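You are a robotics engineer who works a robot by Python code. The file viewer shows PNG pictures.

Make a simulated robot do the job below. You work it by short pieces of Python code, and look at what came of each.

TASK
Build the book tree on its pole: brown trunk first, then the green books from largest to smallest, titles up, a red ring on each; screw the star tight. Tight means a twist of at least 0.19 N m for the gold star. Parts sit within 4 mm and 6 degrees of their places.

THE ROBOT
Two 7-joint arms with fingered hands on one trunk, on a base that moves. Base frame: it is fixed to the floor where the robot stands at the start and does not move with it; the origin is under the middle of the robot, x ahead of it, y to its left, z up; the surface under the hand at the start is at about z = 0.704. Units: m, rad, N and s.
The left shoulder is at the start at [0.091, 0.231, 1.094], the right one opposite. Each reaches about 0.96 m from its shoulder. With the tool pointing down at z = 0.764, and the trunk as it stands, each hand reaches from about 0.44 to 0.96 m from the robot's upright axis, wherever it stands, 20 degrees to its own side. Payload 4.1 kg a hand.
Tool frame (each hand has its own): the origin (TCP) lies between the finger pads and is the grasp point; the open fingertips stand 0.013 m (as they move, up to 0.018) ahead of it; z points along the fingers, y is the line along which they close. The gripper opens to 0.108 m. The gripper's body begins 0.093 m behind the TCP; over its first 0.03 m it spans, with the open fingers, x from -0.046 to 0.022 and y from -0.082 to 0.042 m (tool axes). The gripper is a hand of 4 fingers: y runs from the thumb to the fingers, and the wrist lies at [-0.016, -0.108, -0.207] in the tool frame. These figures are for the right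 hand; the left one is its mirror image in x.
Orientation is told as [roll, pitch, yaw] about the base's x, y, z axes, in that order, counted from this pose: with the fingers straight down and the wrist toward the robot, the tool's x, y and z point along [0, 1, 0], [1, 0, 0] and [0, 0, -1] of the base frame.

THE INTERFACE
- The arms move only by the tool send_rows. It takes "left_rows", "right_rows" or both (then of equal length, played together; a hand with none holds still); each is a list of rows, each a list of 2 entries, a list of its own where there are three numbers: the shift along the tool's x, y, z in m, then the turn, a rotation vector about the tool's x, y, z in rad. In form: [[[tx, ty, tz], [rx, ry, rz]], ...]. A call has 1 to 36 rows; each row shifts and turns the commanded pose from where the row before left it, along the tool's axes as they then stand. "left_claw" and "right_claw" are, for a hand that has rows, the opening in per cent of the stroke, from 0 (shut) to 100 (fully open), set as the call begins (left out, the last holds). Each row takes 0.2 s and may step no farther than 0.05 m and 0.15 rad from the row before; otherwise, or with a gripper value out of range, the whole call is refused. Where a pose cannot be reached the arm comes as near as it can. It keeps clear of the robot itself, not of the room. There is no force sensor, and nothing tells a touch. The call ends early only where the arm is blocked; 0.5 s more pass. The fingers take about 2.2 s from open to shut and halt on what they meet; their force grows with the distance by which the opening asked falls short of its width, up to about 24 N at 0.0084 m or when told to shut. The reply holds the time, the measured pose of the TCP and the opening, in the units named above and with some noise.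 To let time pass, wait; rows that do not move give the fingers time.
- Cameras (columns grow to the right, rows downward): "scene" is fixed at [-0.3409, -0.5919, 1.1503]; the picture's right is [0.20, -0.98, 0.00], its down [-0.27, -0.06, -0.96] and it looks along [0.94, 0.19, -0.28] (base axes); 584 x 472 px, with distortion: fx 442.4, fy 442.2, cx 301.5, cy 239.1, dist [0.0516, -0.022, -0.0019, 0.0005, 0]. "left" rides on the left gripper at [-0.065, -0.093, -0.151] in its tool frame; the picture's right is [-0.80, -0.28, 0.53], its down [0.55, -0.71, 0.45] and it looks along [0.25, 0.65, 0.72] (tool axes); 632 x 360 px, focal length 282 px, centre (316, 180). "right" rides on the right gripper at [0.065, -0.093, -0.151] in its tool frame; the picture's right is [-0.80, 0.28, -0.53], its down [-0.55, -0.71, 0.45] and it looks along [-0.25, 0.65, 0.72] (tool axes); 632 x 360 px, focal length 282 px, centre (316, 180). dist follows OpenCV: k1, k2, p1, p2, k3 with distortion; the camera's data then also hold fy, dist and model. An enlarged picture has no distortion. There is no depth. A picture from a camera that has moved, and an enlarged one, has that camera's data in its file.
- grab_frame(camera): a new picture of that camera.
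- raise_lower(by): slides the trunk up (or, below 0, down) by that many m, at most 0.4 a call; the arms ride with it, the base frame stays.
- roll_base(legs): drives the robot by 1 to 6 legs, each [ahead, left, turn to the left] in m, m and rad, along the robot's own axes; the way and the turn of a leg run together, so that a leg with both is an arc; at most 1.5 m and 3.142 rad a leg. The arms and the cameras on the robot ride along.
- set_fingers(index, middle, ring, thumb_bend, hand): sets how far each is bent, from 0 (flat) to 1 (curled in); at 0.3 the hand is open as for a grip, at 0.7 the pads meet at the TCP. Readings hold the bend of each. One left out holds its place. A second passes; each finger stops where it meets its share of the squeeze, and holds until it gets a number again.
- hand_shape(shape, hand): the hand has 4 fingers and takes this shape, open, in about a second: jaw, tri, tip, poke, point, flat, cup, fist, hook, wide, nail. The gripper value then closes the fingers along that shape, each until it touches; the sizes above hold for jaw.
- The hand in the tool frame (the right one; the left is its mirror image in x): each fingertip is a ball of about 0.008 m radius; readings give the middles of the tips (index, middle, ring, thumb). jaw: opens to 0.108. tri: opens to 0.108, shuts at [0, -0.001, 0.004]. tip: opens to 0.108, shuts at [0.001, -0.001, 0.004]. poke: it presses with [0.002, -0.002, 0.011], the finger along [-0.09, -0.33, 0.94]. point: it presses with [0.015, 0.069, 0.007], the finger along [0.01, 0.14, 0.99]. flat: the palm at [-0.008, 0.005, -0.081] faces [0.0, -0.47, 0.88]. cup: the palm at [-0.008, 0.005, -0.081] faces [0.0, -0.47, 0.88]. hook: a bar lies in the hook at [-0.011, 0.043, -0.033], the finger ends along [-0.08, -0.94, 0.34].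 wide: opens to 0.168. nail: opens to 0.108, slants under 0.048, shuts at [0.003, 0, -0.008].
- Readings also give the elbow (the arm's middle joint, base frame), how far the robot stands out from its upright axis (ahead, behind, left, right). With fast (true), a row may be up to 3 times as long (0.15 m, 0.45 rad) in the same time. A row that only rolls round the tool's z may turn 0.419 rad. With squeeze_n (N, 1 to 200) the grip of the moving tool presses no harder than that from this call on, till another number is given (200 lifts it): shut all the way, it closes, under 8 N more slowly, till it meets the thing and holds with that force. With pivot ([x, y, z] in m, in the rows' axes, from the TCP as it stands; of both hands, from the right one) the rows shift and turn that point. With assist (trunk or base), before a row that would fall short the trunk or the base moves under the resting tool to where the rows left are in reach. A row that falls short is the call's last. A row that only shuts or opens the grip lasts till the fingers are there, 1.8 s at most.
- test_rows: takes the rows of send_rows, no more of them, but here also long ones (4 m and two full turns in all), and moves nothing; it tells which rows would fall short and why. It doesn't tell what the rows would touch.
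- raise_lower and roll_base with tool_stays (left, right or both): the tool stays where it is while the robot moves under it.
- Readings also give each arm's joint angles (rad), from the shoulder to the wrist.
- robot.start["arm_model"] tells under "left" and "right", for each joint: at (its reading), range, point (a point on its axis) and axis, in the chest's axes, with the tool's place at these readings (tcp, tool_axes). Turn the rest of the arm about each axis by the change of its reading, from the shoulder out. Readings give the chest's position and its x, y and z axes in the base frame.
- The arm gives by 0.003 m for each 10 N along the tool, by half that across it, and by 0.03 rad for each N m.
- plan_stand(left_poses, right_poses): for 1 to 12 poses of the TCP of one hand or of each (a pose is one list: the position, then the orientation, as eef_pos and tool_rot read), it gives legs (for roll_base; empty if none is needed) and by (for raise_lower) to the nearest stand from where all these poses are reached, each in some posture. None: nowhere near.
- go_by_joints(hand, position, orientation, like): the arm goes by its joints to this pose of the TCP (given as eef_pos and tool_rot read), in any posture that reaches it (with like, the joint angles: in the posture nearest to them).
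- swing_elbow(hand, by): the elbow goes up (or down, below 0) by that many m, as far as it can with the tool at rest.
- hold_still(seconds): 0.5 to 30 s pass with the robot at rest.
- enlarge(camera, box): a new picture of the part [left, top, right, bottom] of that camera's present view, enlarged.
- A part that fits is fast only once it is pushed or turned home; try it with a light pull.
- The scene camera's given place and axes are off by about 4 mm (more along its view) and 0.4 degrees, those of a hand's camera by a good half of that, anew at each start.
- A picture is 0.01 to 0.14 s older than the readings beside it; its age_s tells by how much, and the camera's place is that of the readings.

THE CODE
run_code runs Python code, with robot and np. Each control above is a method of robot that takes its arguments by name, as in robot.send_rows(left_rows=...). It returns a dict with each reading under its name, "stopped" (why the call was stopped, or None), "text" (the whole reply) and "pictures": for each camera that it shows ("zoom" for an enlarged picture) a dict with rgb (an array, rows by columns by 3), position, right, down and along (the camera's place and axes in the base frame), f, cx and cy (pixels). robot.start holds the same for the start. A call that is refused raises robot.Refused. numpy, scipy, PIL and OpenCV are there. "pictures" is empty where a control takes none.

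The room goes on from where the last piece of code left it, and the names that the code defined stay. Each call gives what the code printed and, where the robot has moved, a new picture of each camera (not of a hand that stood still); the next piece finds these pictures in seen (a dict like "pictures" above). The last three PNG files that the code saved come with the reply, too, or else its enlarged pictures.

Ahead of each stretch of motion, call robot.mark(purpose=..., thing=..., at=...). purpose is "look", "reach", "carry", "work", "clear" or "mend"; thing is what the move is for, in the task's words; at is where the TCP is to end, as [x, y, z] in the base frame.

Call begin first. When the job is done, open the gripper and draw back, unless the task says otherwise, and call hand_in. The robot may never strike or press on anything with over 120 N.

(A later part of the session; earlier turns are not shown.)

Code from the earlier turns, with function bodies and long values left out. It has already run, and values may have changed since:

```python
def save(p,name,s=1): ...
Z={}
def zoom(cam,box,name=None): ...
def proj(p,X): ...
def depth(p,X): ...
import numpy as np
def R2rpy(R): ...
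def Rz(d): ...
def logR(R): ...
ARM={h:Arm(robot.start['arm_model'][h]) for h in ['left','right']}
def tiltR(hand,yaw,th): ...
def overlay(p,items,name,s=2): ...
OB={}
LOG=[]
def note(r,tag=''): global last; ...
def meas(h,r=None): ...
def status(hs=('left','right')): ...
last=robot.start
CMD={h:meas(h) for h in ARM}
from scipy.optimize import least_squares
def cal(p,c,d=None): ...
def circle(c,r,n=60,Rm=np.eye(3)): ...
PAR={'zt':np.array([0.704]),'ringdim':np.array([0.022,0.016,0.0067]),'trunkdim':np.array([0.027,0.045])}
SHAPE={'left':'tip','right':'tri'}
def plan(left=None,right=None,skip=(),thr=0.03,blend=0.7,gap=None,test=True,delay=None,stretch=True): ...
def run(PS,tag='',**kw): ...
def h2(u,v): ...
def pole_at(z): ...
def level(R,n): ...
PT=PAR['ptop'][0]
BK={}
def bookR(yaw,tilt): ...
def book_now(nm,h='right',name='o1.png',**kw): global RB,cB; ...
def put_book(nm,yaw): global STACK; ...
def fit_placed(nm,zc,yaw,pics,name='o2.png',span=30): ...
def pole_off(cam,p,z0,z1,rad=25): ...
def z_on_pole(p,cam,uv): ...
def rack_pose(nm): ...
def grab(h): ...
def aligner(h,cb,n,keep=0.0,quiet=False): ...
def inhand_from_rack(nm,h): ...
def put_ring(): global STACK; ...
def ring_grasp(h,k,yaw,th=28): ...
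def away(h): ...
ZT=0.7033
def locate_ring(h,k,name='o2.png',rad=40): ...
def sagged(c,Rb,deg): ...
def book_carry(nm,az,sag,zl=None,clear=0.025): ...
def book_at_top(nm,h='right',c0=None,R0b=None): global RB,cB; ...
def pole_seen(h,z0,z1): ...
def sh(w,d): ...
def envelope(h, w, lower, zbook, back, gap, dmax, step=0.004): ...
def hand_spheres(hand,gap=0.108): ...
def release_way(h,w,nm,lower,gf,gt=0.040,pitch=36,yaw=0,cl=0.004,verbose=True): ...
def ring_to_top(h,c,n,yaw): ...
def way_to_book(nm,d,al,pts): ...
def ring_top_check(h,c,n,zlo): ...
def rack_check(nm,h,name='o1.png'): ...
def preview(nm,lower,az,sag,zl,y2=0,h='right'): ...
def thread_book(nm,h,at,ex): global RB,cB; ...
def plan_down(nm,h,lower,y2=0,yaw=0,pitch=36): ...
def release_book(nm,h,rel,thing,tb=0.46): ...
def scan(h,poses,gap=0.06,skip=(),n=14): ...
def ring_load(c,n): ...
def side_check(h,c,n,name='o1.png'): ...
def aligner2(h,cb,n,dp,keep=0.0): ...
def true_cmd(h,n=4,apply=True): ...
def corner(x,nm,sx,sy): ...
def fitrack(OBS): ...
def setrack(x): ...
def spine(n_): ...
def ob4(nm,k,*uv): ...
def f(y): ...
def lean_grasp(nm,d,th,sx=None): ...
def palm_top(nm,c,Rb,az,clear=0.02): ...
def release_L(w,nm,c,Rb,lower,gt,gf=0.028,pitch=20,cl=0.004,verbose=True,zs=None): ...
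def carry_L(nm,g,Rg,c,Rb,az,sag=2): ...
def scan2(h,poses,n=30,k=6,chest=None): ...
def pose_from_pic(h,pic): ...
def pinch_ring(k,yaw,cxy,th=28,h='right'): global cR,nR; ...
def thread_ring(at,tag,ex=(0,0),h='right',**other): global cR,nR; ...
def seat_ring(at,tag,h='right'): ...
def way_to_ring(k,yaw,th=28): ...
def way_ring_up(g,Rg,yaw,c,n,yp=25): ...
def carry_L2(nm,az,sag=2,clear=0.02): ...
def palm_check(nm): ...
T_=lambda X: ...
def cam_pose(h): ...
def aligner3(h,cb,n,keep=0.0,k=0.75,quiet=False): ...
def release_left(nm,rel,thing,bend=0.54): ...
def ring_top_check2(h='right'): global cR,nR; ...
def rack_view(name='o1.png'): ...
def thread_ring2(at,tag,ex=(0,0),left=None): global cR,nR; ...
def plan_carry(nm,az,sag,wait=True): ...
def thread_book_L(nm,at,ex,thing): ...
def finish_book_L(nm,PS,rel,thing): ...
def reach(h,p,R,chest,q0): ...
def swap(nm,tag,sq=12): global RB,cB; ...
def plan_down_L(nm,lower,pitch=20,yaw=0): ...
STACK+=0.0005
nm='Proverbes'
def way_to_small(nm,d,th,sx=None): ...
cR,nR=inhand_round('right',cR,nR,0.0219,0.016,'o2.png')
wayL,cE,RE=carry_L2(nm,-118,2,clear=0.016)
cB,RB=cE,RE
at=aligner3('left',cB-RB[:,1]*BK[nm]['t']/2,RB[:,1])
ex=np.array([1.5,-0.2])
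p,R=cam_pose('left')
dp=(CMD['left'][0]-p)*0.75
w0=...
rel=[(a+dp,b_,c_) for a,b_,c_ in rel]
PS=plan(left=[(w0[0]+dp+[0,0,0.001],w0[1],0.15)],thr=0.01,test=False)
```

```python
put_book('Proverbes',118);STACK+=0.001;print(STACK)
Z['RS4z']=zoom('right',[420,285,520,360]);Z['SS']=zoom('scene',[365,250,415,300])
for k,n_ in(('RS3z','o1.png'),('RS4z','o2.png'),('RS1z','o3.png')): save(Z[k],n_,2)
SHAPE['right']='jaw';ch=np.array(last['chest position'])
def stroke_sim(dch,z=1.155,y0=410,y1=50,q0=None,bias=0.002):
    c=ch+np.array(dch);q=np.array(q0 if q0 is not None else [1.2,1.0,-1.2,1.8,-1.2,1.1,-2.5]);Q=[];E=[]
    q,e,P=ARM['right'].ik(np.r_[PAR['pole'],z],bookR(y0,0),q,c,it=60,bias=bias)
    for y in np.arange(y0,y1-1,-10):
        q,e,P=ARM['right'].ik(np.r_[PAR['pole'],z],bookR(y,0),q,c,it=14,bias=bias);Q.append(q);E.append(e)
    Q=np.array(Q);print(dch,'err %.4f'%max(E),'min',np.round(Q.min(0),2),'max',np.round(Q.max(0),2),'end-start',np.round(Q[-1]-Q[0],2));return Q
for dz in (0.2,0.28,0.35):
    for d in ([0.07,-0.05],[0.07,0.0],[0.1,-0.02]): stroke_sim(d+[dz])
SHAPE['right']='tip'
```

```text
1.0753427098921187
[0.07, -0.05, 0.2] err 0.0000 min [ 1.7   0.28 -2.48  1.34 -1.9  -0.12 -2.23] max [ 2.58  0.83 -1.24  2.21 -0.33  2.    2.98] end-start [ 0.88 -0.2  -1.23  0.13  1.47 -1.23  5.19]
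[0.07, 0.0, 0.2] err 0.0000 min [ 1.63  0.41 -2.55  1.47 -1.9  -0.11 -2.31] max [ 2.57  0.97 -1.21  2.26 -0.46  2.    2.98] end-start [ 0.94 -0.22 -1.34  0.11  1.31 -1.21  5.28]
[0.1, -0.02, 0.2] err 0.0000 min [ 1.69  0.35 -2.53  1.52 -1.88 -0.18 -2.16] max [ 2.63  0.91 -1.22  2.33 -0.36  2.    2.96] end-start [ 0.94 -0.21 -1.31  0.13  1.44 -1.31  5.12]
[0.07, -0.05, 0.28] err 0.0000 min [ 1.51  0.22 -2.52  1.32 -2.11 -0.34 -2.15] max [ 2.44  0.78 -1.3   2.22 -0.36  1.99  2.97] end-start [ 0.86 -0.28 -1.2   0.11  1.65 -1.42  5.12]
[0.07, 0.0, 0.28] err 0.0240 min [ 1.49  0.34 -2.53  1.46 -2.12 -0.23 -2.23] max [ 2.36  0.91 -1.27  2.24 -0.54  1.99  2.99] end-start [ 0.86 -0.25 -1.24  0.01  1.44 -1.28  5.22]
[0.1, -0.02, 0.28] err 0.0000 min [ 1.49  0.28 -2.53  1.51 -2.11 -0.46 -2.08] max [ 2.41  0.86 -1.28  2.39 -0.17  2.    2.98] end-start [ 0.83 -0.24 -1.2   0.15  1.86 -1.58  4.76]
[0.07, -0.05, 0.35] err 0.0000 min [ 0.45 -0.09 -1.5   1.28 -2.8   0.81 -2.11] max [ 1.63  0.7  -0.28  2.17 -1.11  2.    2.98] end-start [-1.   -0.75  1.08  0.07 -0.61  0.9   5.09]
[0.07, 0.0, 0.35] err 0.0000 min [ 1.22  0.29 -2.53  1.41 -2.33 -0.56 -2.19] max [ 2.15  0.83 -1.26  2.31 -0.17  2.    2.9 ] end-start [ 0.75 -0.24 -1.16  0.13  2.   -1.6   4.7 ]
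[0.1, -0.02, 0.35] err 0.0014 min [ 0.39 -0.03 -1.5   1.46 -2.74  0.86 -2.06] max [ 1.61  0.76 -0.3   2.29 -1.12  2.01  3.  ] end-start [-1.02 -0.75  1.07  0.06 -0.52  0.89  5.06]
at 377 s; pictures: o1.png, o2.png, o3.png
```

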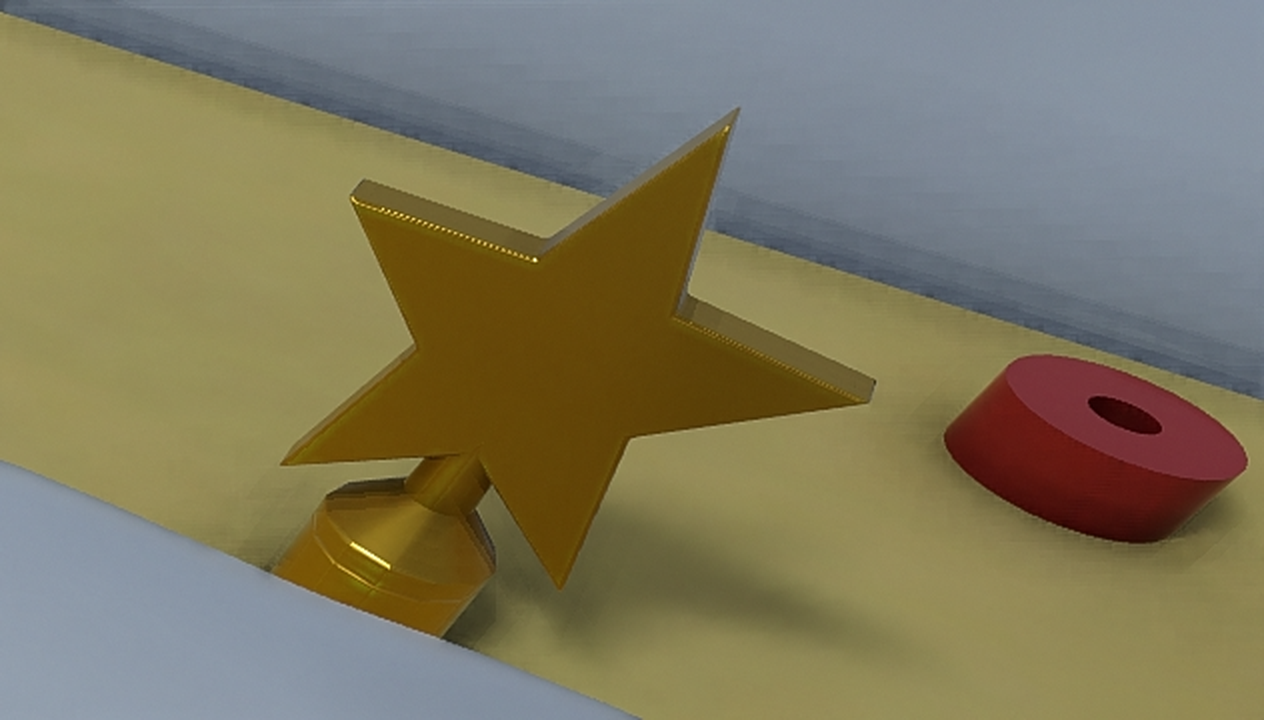

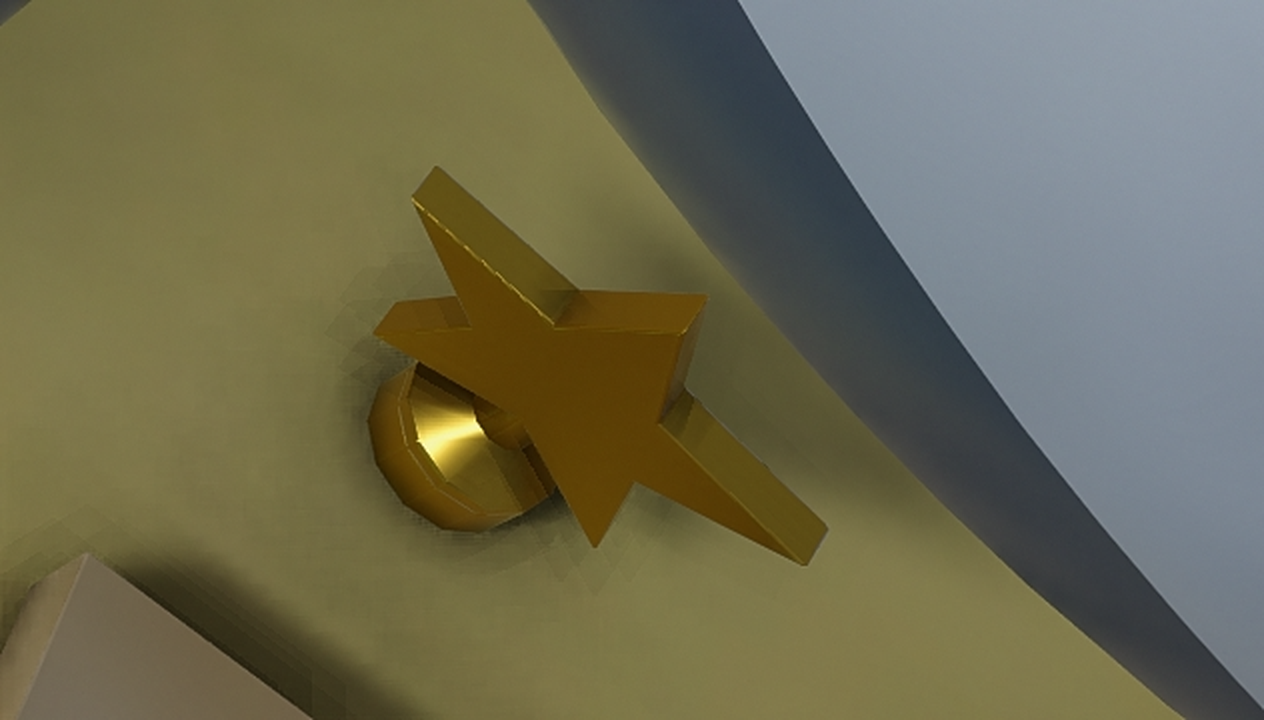

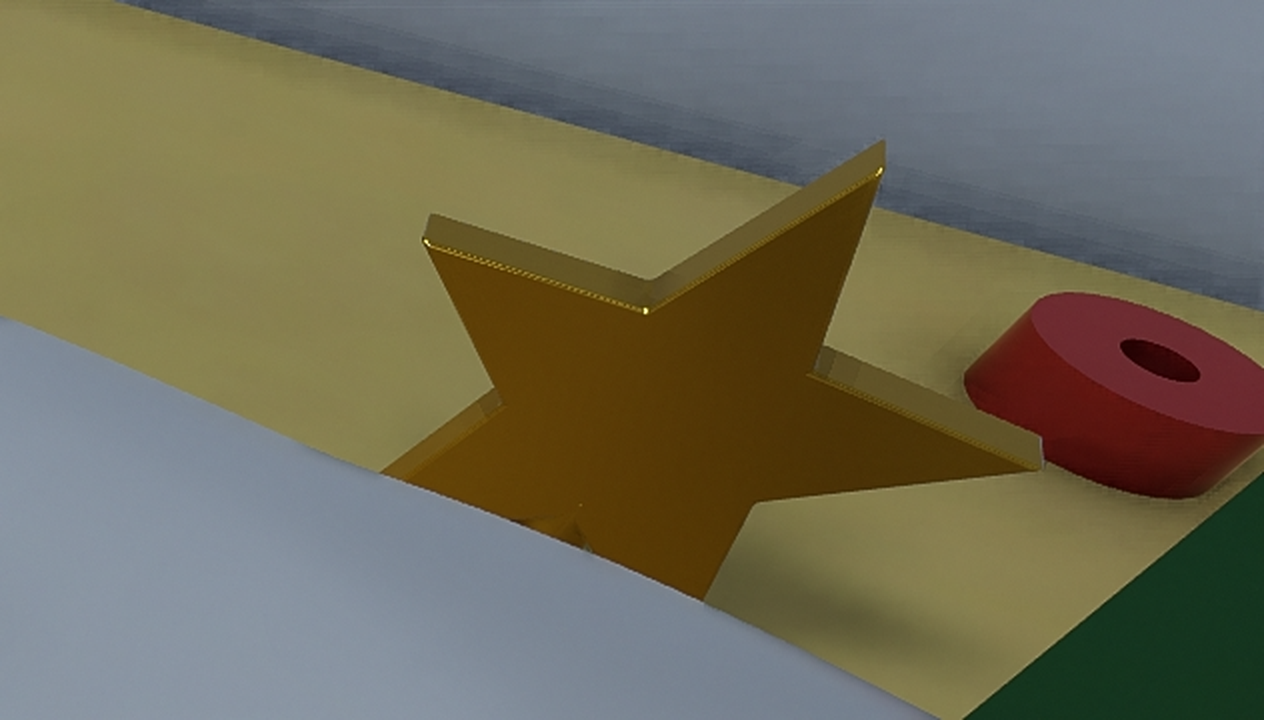

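```python
SO={'RS3z':[(0,-1,727,126),(0,1,739,107),(1,-1,537,262),(1,1,550,238),(2,-1,351,199),(2,1,363,180),(3,-1,416,349),(4,-1,281,464),(6,-1,559,589),(7,-1,628,438),(8,-1,868,403),(8,1,876,381),(9,-1,673,317),(9,1,688,293)],
'RS2z':[(0,-1,1163,90),(0,1,1162,67),(1,-1,923,244),(1,1,929,215),(2,-1,710,184),(2,1,716,163),(3,-1,781,343),(4,-1,619,464),(6,-1,928,583),(7,-1,1020,427),(9,-1,1079,297),(9,1,1094,273)],
'RS4z':[(0,-1,683,335),(0,1,708,295),(1,-1,555,327),(1,1,579,290),(2,-1,412,198),(2,1,436,166),(3,-1,471,329),(4,-1,373,334),(4,1,396,302),(6,-1,596,547),(7,-1,636,483),(8,-1,805,566),(8,1,828,529),(9,-1,660,425),(9,1,686,389)]}
SC={k:cal(Z[k],'right') for k in SO}
def sv(k,s,G): a=np.radians(36*k);r=G[0] if k%2==0 else G[1];return np.array([s*G[2]/2,r*np.sin(a),r*np.cos(a)])
def f(x):
    out=[]
    for i,k in enumerate(SO):
        for v,s,u,w in SO[k]:
            X=x[:3]+Rz(x[3])@sv(v,s,x[4:7])+x[7+3*i:10+3*i];out.append((proj(SC[k],X)-h2(u,w))*depth(SC[k],X)/SC[k]['f']/0.0003)
    return np.r_[np.concatenate(out),x[7:]/0.0012]
s=least_squares(f,np.r_[0.721,-0.603,0.7595,8,0.042,0.018,0.01,np.zeros(9)],loss='soft_l1',x_scale=[1e-3]*3+[1]+[1e-3]*12);xs=s.x;print(np.round(xs,4),np.abs(s.fun).mean()*0.3)
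SG=xs[4:7];SH=xs[2]-ZT
def star_lines(c,Rs,nut=((0,0.0155),(0.016,0.0135),(0.020,0.0125),(0.028,0.005))):
    L=[('line',np.array([c+Rs@sv(k,s_,SG) for k in range(11)])) for s_ in(-1,1)]
    return L+[('line',circle(c+Rs@[0,0,h_-SH],r_,40,Rs),(255,255,0)) for h_,r_ in nut]
for i,(k,n_) in enumerate((('RS3z','o1.png'),('RS2z','o2.png'),('RS4z','o3.png'))): overlay(SC[k],star_lines(xs[:3]+xs[7+3*i:10+3*i],Rz(xs[3])),n_,2)
PARK0=(np.array([0.54,0.025,1.14]),bookR(-96,-45));p0,R_=CMD['left'];back=-R_[:,2]*[1,1,0];back/=np.linalg.norm(back)
PS=plan(left=[(p0+back*0.035+[0,0,0.005],R_,0.6),PARK0+(0.8,)],thr=0.08)
```

```text
[  0.7181  -0.6022   0.7595 -17.288    0.0411   0.0178   0.0091  -0.0002  -0.0008  -0.0002   0.0007   0.0002   0.0001  -0.0004   0.0005   0.0001] 0.21799409429902952
left 9 rows err 0.0000 margin 0.40 maxdq 0.06 end q [ 1.92  1.36 -2.13  1.55  0.41  1.31  1.24] elbow [0.25 0.33 1.25]
     [('hand', 'pProverbes', 0.017, 0), ('hand', 'pAlmanach', 0.031, 0), ('hand', 'pHerbier', 0.042, 0), ('hand', 'pring1.042', 0.052, 0), ('hand', 'pole', 0.058, 0), ('hand', 'pring1.008', 0.061, 0), ('hand', 'pContes', 0.073, 0)]
arm-arm 0.233 at 0
every row is in reach
at 377 s; pictures: scene, o1.png, o2.png, o3.png
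```

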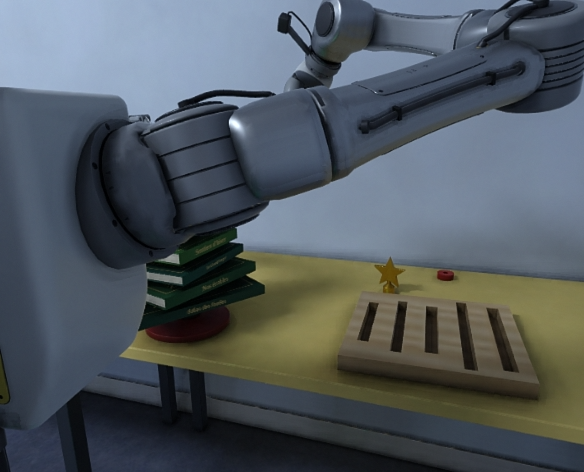

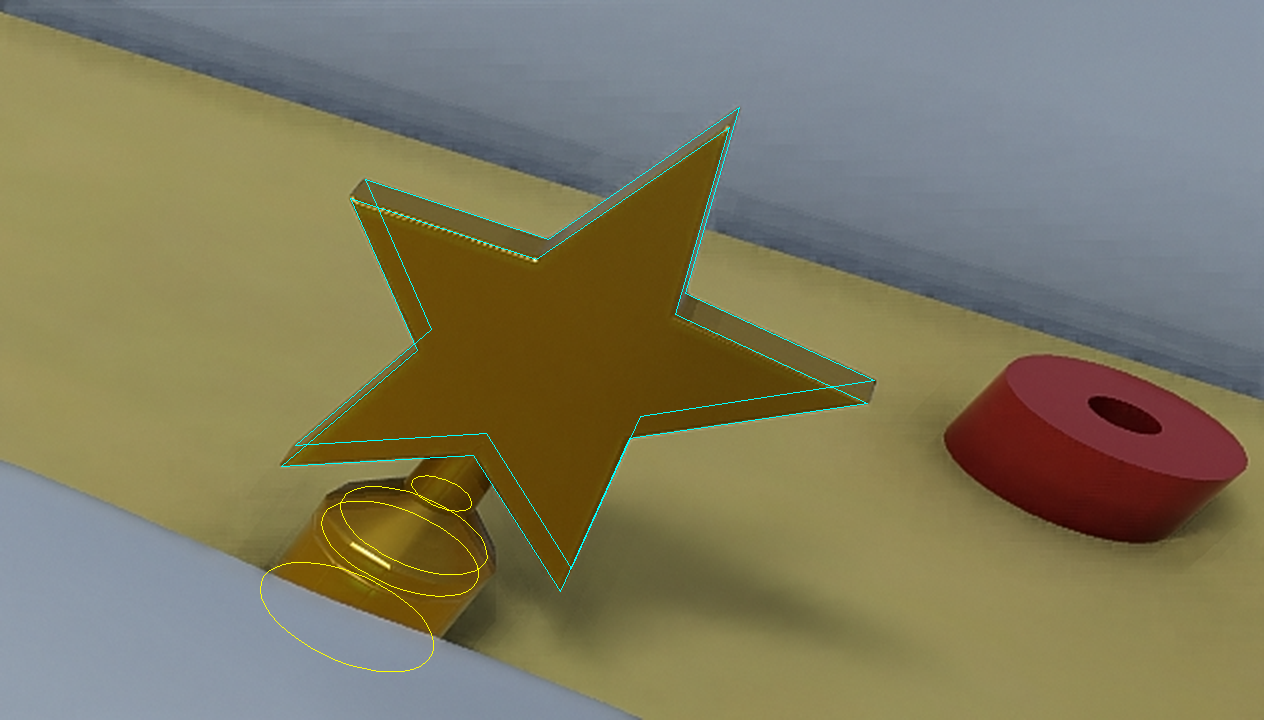

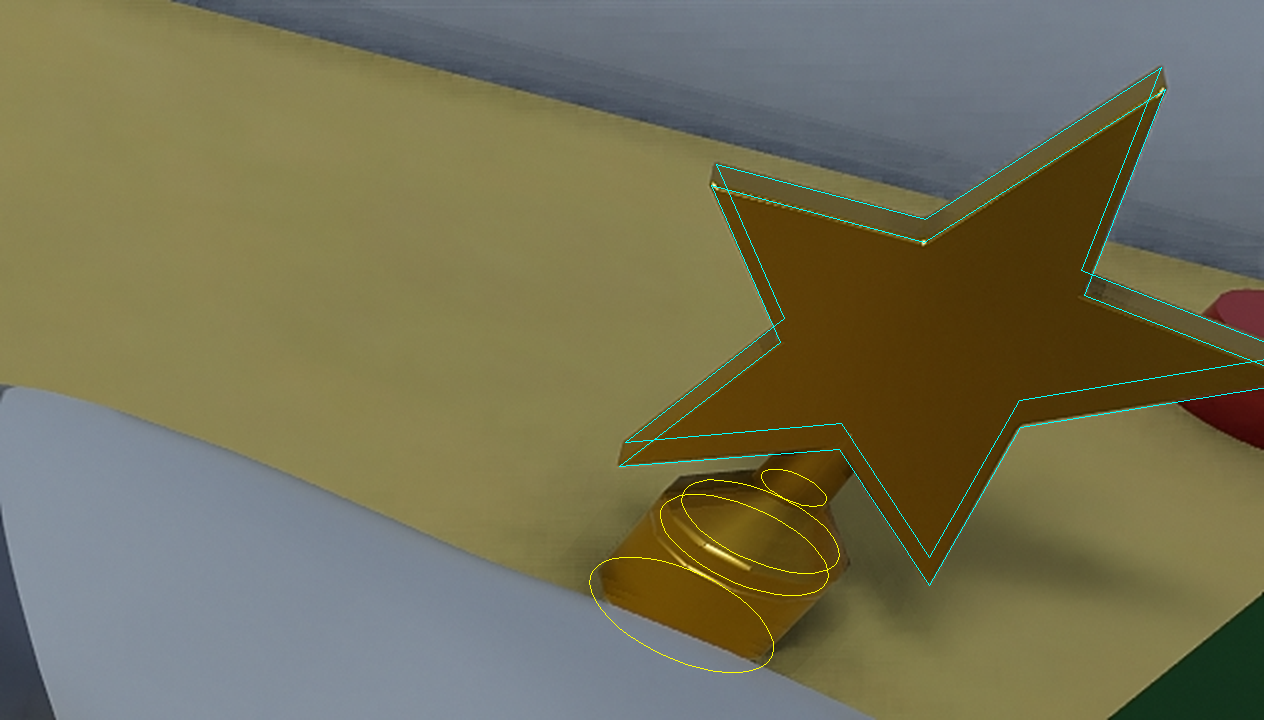

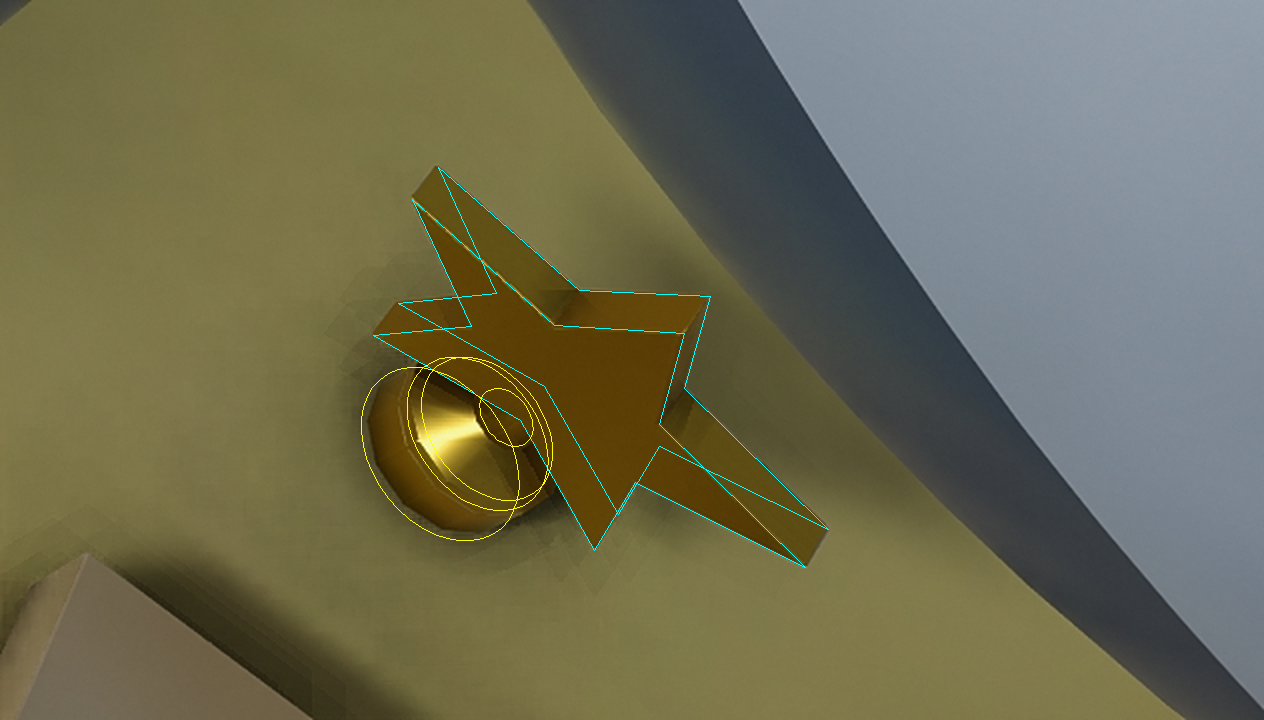

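```python
import inspect
print(sorted({tuple(np.round(l[1]['robot x, y, heading'],2)) for l in LOG if 'robot x, y, heading' in l[1]}))
print(list(OB.keys()))
print(PS.keys(),len(PS['left']),PS['left'][0][0],PS['left'][-1][0],CMD['left'][0])
robot.mark(purpose='clear',thing='smallest green book (Proverbes)',at=PARK0[0].tolist() if hasattr(PARK0[0],'tolist') else list(PARK0[0]))
r=run(PS,'clearProv')
```

```text
[(np.float64(-0.04), np.float64(-0.19), np.float64(-0.0)), (np.float64(0.0), np.float64(0.0), np.float64(-0.0))]
['table', 'wall', 'rackR', 'rackL', 'ringH', 'pole', 'base', 'star1', 'star2', 'trunk', 'pAtlas', 'pring0.790', 'pErables', 'pring0.828', 'pVerger', 'pring0.863', 'pSentiers', 'pring0.902', 'pFoug', 'white', 'cloth1', 'cloth2', 'pring0.937', 'pContes', 'pring0.971', 'pHerbier', 'pring1.008', 'pAlmanach', 'pring1.042', 'pProverbes']
dict_keys(['left']) 9 [ 0.5094 -0.0998  1.0693] [0.54  0.025 1.14 ] [ 0.5058 -0.1068  1.068 ]
left [0.5398 0.0256 1.1395] [-0.002 -0.789 -1.672] gap 0.031 q [ 1.94  1.38 -2.15  1.57  0.42  1.31  1.24] elbow [0.25 0.33 1.25]
    off cmd [-0.2  0.6 -0.5] [-0.2   0.1   0.12]
t 380.2 chest [-0.0361, -0.1906, 1.0706] base [-0.0382, -0.1895, -0.003]
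at 380 s; pictures: scene, left
```

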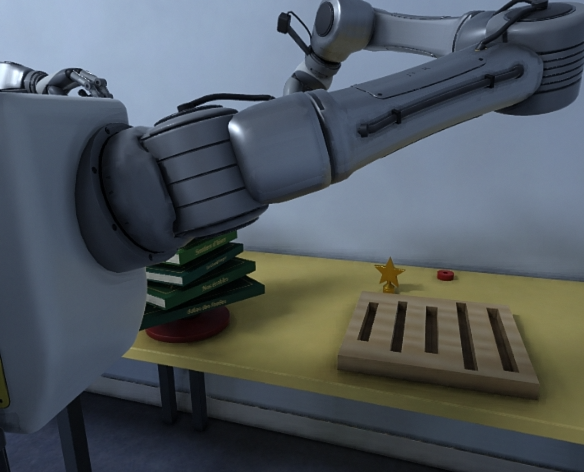

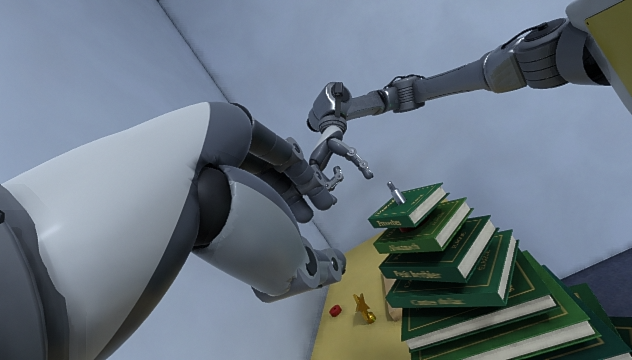

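```python
ch=np.array(last['chest position'])
for d in ([0,0,0],[0.04,-0.03,0],[0.08,-0.045,0],[0.08,-0.045,-0.05]):
  for yaw in (-45,-55,-65):
    g,Rg=ring_grasp('right','H',yaw)
    q,e,P=ARM['right'].ik(g,Rg,np.array(last['right_joint angles']),ch+d,it=200,bias=0.002)
    print(d,yaw,'err %.4f'%e,np.round(q,2))
g,Rg=ring_grasp('right','H',-55)
print(robot.plan_stand(right_poses=[list(g)+list(R2rpy(Rg))])['text'])
```

```text
[0, 0, 0] -45 err 0.0443 [ 1.23  0.91 -2.14  0.49 -0.42  0.25 -2.73]
[0, 0, 0] -55 err 0.0217 [ 1.23  0.78 -2.51  0.31  0.01  0.32 -2.7 ]
[0, 0, 0] -65 err 0.0203 [ 1.01  0.68  0.02  0.31 -2.86  0.68 -2.16]
[0.04, -0.03, 0] -45 err 0.0000 [ 1.04  0.88 -1.24  0.37 -1.26  0.49 -2.68]
[0.04, -0.03, 0] -55 err 0.0001 [ 1.1   0.91 -1.35  0.48 -1.61  0.5  -2.12]
[0.04, -0.03, 0] -65 err 0.0000 [ 1.14  0.91 -1.38  0.54 -1.91  0.6  -1.69]
[0.08, -0.045, 0] -45 err 0.0001 [ 1.04  1.07 -1.38  0.76 -1.52  0.42 -2.23]
[0.08, -0.045, 0] -55 err 0.0002 [ 1.11  1.08 -1.42  0.84 -1.9   0.52 -1.71]
[0.08, -0.045, 0] -65 err 0.0001 [ 1.13  1.05 -1.4   0.89 -2.12  0.68 -1.38]
[0.08, -0.045, -0.05] -45 err 0.0000 [ 1.11  1.14 -1.38  0.85 -1.56  0.49 -2.17]
[0.08, -0.045, -0.05] -55 err 0.0000 [ 1.17  1.14 -1.41  0.92 -1.88  0.6  -1.71]
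[0.08, -0.045, -0.05] -65 err 0.0000 [ 1.2   1.12 -1.42  0.97 -2.08  0.75 -1.4 ]
legs: [[0.15, -0.075, 0.0]]
by: 0.0
at 380 s; pictures: scene
```

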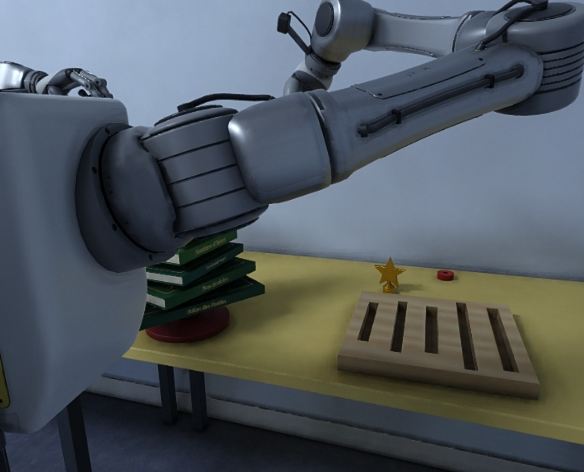

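```python
g,Rg=ring_grasp('right','H',-55)
robot.mark(purpose='reach',thing='last red ring',at=g.tolist())
b0=np.array(last['robot x, y, heading'])
r=note(robot.roll_base(legs=[[0.08,-0.045,0]]),'roll2')
b1=np.array(last['robot x, y, heading']);print(b0,b1)
for h in ('left','right'):
    p,R=meas(h);pc,Rc=cam_pose(h)
    dth=b1[2]-b0[2];Rd=Rz(np.degrees(dth))
    pe=Rd@(CMD[h][0]-np.r_[b0[:2],0])+np.r_[b1[:2],0]
    print(h,p,pc,pe,np.round(np.degrees(logR(R@(Rd@CMD[h][1]).T)),2))
    CMD[h]=((p+pc+pe)/3,Rd@CMD[h][1])
ch=np.array(last['chest position']);status()
```

```text
[-0.0382 -0.1895 -0.003 ] [ 0.0364 -0.2393 -0.    ]
left [ 0.6203 -0.021   1.1399] [ 0.6184 -0.0208  1.1405] [ 0.614  -0.0231  1.14  ] [-0.12  0.26 -0.27]
right [ 0.6107 -0.4143  1.1064] [ 0.6103 -0.4128  1.1065] [ 0.6051 -0.4181  1.11  ] [-0.02  0.59  0.01]
left [ 0.6203 -0.021   1.1399] [-0.006 -0.788 -1.673] gap 0.031 q [ 1.94  1.38 -2.15  1.57  0.42  1.31  1.24] elbow [0.33 0.29 1.25]
    off cmd [ 2.7  0.6 -0.2] [-0.12  0.26 -0.27]
right [ 0.6107 -0.4143  1.1064] [0.491 0.01  0.265] gap 0.0748 q [ 1.55  1.44 -1.14  1.78 -1.17  1.   -2.52] elbow [ 0.31 -0.79  1.2 ]
    off cmd [ 2.   0.8 -1.2] [-0.02  0.59  0.01]
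t 381.7 chest [0.044, -0.2361, 1.0722] base [0.0364, -0.2393, -0.0]
at 382 s; pictures: scene, right, left
```

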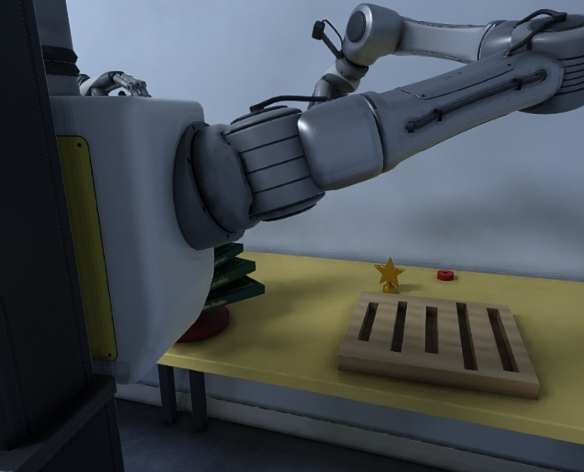

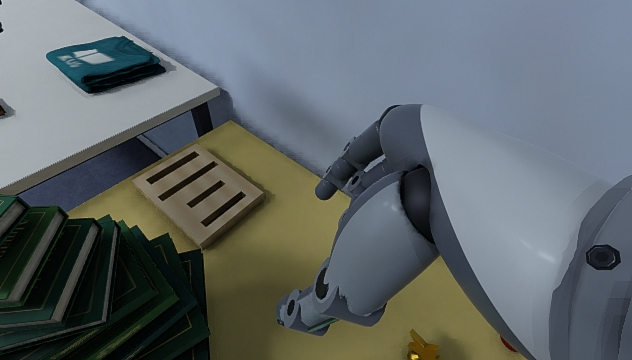

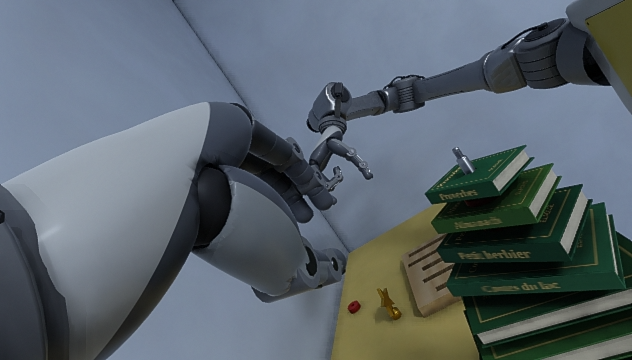

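```python
for h in ('left','right'):
    ps=[cam_pose(h) for i in range(3)]
    p=np.mean([x[0] for x in ps]+[meas(h)[0]],0);print(h,p,np.round((p-CMD[h][0])*1000,1));CMD[h]=(p,CMD[h][1])
pc=grab('left');u,v=proj(pc,pole_at(PT-0.015));z=cal(zoom('left',[int(u-50),int(v-35),int(u+50),int(v+35)]),'left')
overlay(z,[('line',circle(pole_at(PT),0.004)),('line',circle(pole_at(1.094),0.004)),('line',circle(pole_at(1.0915),0.006)),('line',circle(pole_at(STACK),0.006))],'o1.png',1)
yaw=-55
way,g,Rg=way_to_ring('H',yaw)
p0,R_=CMD['right']
way=[(np.array([0.70,-0.60,0.99]),tiltR('right',yaw*0.55+8,28)),(g+[-0.02,0.005,0.11],tiltR('right',yaw+4,28)),(g+[0,0,0.04],Rg,0.4)]
PS=plan(right=way,thr=0.06)
```

```text
left [ 0.6189 -0.0208  1.1403] [1.3 0.8 0.2]
right [ 0.6104 -0.4132  1.1065] [ 1.7  1.9 -1.1]
right 17 rows err 0.0000 margin 0.48 maxdq 0.12 end q [ 1.17  1.13 -1.44  0.91 -1.87  0.57 -1.7 ] elbow [ 0.39 -0.75  1.06]
     [('hand', 'ringH', 0.032, 16), ('hand', 'wall', 0.037, 16), ('hand', 'table', 0.041, 16)]
arm-arm 0.314 at 0
every row is in reach
at 382 s; pictures: scene, o1.png
```

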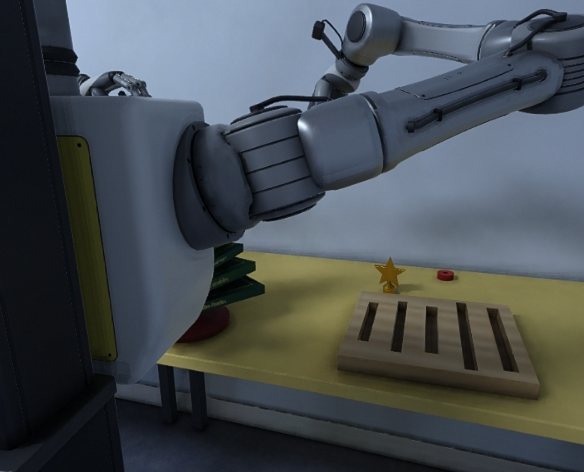

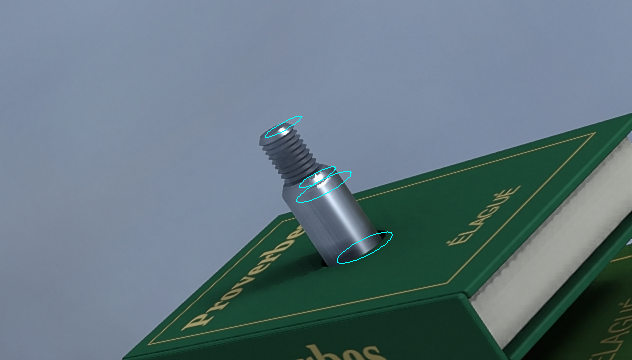

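```python
robot.mark(purpose='reach',thing='last red ring',at=g.tolist())
r=run(PS,'toH')
cxy=locate_ring('right','H');print(cxy)
```

```text
right [ 0.8475 -0.758   0.7582] [ 0.483  0.008 -0.961] gap 0.0748 q [ 1.16  1.14 -1.43  0.93 -1.89  0.58 -1.69] elbow [ 0.39 -0.76  1.06]
    off cmd [-4.1 -2.1 -0.1] [ 0.19  0.53 -0.06]
t 385.5 chest [0.0435, -0.2345, 1.0731] base [0.0362, -0.2392, -0.0]
ring H seen - expected (mm) [ 0.2 -0.7] [ 0.1 -0.7] 45 60
[ 0.8513 -0.7551]
at 386 s; pictures: scene, right, o2.png
```

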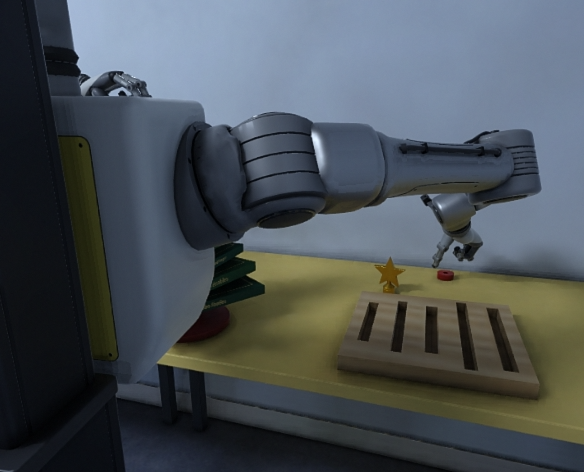

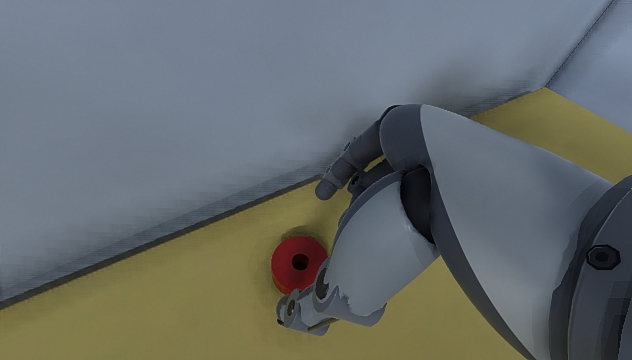

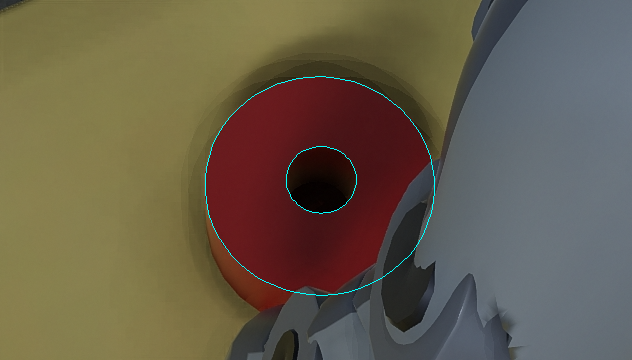

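```python
pc_=np.mean([cam_pose('right')[0] for i in range(3)],0);print(pc_,meas('right')[0],CMD['right'][0])
CMD['right']=(pc_,CMD['right'][1])
pinch_ring('H',yaw,cxy)
```

```text
[ 0.8478 -0.7579  0.7569] [ 0.8475 -0.758   0.7582] [ 0.8516 -0.7559  0.7583]
right 7 rows err 0.0000 margin 0.79 maxdq 0.02 end q [ 1.11  1.07 -1.43  0.83 -1.88  0.51 -1.72] elbow [ 0.4  -0.74  1.03]
     []
arm-arm 0.316 at 0
right [ 0.8509 -0.7556  0.7189] [ 0.484  0.005 -0.963] gap 0.0649 q [ 1.12  1.08 -1.43  0.85 -1.89  0.52 -1.7 ] elbow [ 0.4  -0.74  1.03]
    off cmd [-0.8  1.1  0.6] [ 0.08  0.38 -0.18]
t 387.2 chest [0.0436, -0.2344, 1.0731] base [0.0362, -0.2392, -0.0]
ring H seen - expected (mm) [-0.5  0.5] [-0.5  0.5] 44 58
fix [-0.1 -0.   0.4]
right [ 0.8508 -0.7557  0.719 ] [ 0.484  0.005 -0.963] gap 0.0355 q [ 1.12  1.08 -1.43  0.85 -1.9   0.52 -1.7 ] elbow [ 0.4  -0.74  1.03]
    off cmd [-0.9  1.   0.7] [ 0.08  0.38 -0.18]
t 390.1 chest [0.0436, -0.2344, 1.0731] base [0.0362, -0.2392, -0.0]
[[-0.0004, 0.0219, 0.004], [-0.0097, -0.0026, -0.0626], [-0.0265, -0.0048, -0.0716], [-0.0023, -0.0304, 0.0037]]
right top centre [ 1.6 -2.9 -1.8] n [ 0.4634 -0.0124 -0.8861] tilt from prior 0.8 deg inliers 56 36
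at 390 s; pictures: scene, right, o2.png
```

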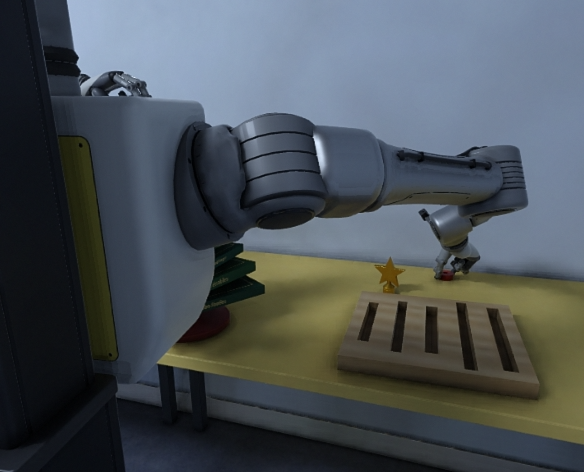

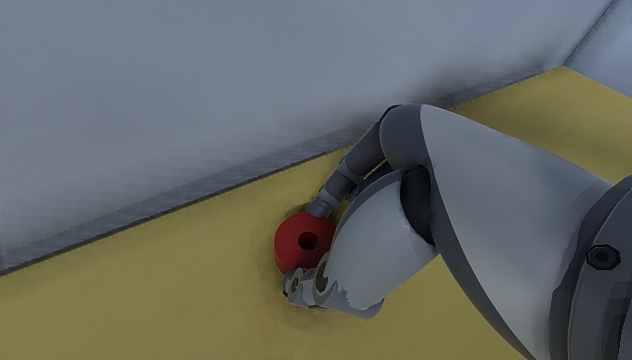

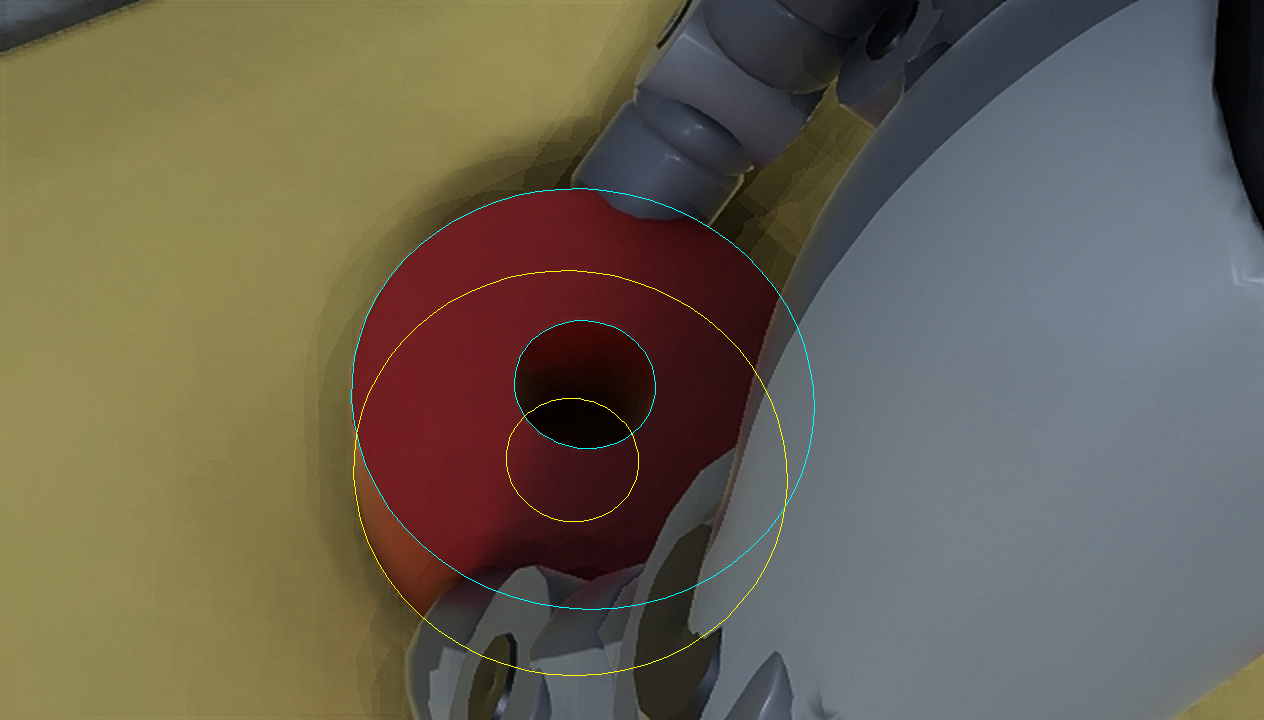

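```python
g,Rg=CMD['right']
for yp in (25,35,15):
    tw=ring_to_top('right',cR,nR,yp)
    way=[(g+[-0.004,0,0.04],Rg,0.45),(np.array([0.76,-0.68,0.91]),level(tiltR('right',yaw*0.7+yp*0.3,28),nR))]+tw[:-1]+[(tw[-1][0],tw[-1][1],0.15)]
    print(yp);PS=plan(right=way,thr=0.05)
```

```text
25
right 35 rows err 0.0000 margin 0.53 maxdq 0.12 end q [ 1.87  1.   -1.14  1.98 -1.39  1.04 -1.88] elbow [ 0.42 -0.65  1.27]
     [('load', 'table', 0.007, 0), ('hand', 'table', 0.008, 0), ('load', 'pole', 0.013, 34), ('hand', 'pole', 0.019, 34), ('load', 'pProverbes', 0.045, 34), ('hand', 'pProverbes', 0.046, 34), ('hand', 'wall', 0.048, 0)]
arm-arm 0.130 at 34
every row is in reach
35
right 35 rows err 0.0000 margin 0.59 maxdq 0.15 end q [ 1.81  0.99 -1.12  1.92 -1.27  1.   -2.15] elbow [ 0.43 -0.65  1.25]
     [('load', 'table', 0.007, 0), ('hand', 'table', 0.008, 0), ('load', 'pole', 0.013, 34), ('hand', 'pole', 0.019, 34), ('load', 'pProverbes', 0.045, 34), ('hand', 'pProverbes', 0.046, 34), ('hand', 'wall', 0.048, 0)]
arm-arm 0.125 at 34
every row is in reach
15
right 35 rows err 0.0000 margin 0.46 maxdq 0.13 end q [ 1.93  0.99 -1.14  2.02 -1.49  1.12 -1.62] elbow [ 0.42 -0.64  1.28]
     [('load', 'table', 0.007, 0), ('hand', 'table', 0.008, 0), ('load', 'pole', 0.013, 34), ('hand', 'pole', 0.019, 34), ('load', 'pProverbes', 0.045, 34), ('hand', 'pProverbes', 0.046, 34), ('hand', 'wall', 0.048, 0)]
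arm-arm 0.137 at 34
every row is in reach
at 390 s; pictures: scene
```

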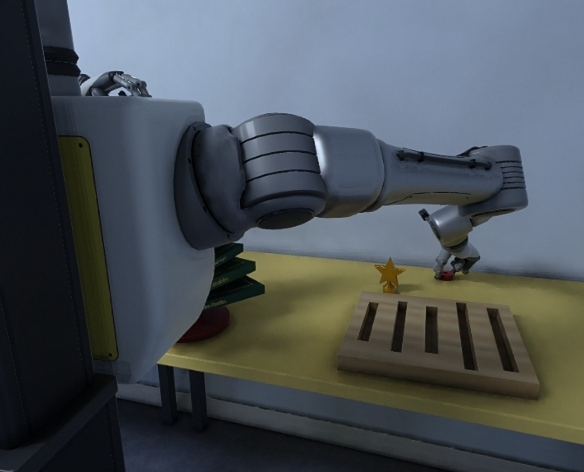

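```python
yp=25
tw=ring_to_top('right',cR,nR,yp)
way=[(g+[-0.004,0,0.04],Rg,0.45),(np.array([0.76,-0.68,0.91]),level(tiltR('right',yaw*0.7+yp*0.3,28),nR))]+tw[:-1]+[(tw[-1][0],tw[-1][1],0.15)]
PS=plan(right=way,thr=0.0,test=False)
robot.mark(purpose='carry',thing='last red ring to the pole top',at=tw[-1][0].tolist())
r=run(PS,'upH')
at=ring_top_check2()
side_check('right',cR,nR)
```

```text
right 35 rows err 0.0000 margin 0.53 maxdq 0.12 end q [ 1.87  1.   -1.14  1.98 -1.39  1.04 -1.88] elbow [ 0.42 -0.65  1.27]
     []
arm-arm 0.130 at 34
right [ 0.4787 -0.1715  1.1347] [0.485 0.023 0.431] gap 0.0349 q [ 1.89  0.99 -1.15  1.97 -1.39  1.04 -1.87] elbow [ 0.42 -0.65  1.27]
    off cmd [2.9 2.8 1.6] [-0.09  0.63 -0.31]
t 398.3 chest [0.0419, -0.233, 1.0722] base [0.0362, -0.2392, -0.0]
right top centre [ 2.4 -3.1 -1.8] n [ 0.462  -0.005  -0.8869] tilt from prior 0.4 deg inliers 55 41
hole off axis (mm) [0.5 3.9] z 1.1196 tilt 1.0 deg CMD-pose [-1.3 -3.3  0.3]
by the reading [2.2 3.4] reading-CMD [2.9 2.8 1.6]
at 398 s; pictures: scene, right, o2.png, o3.png, o1.png
```

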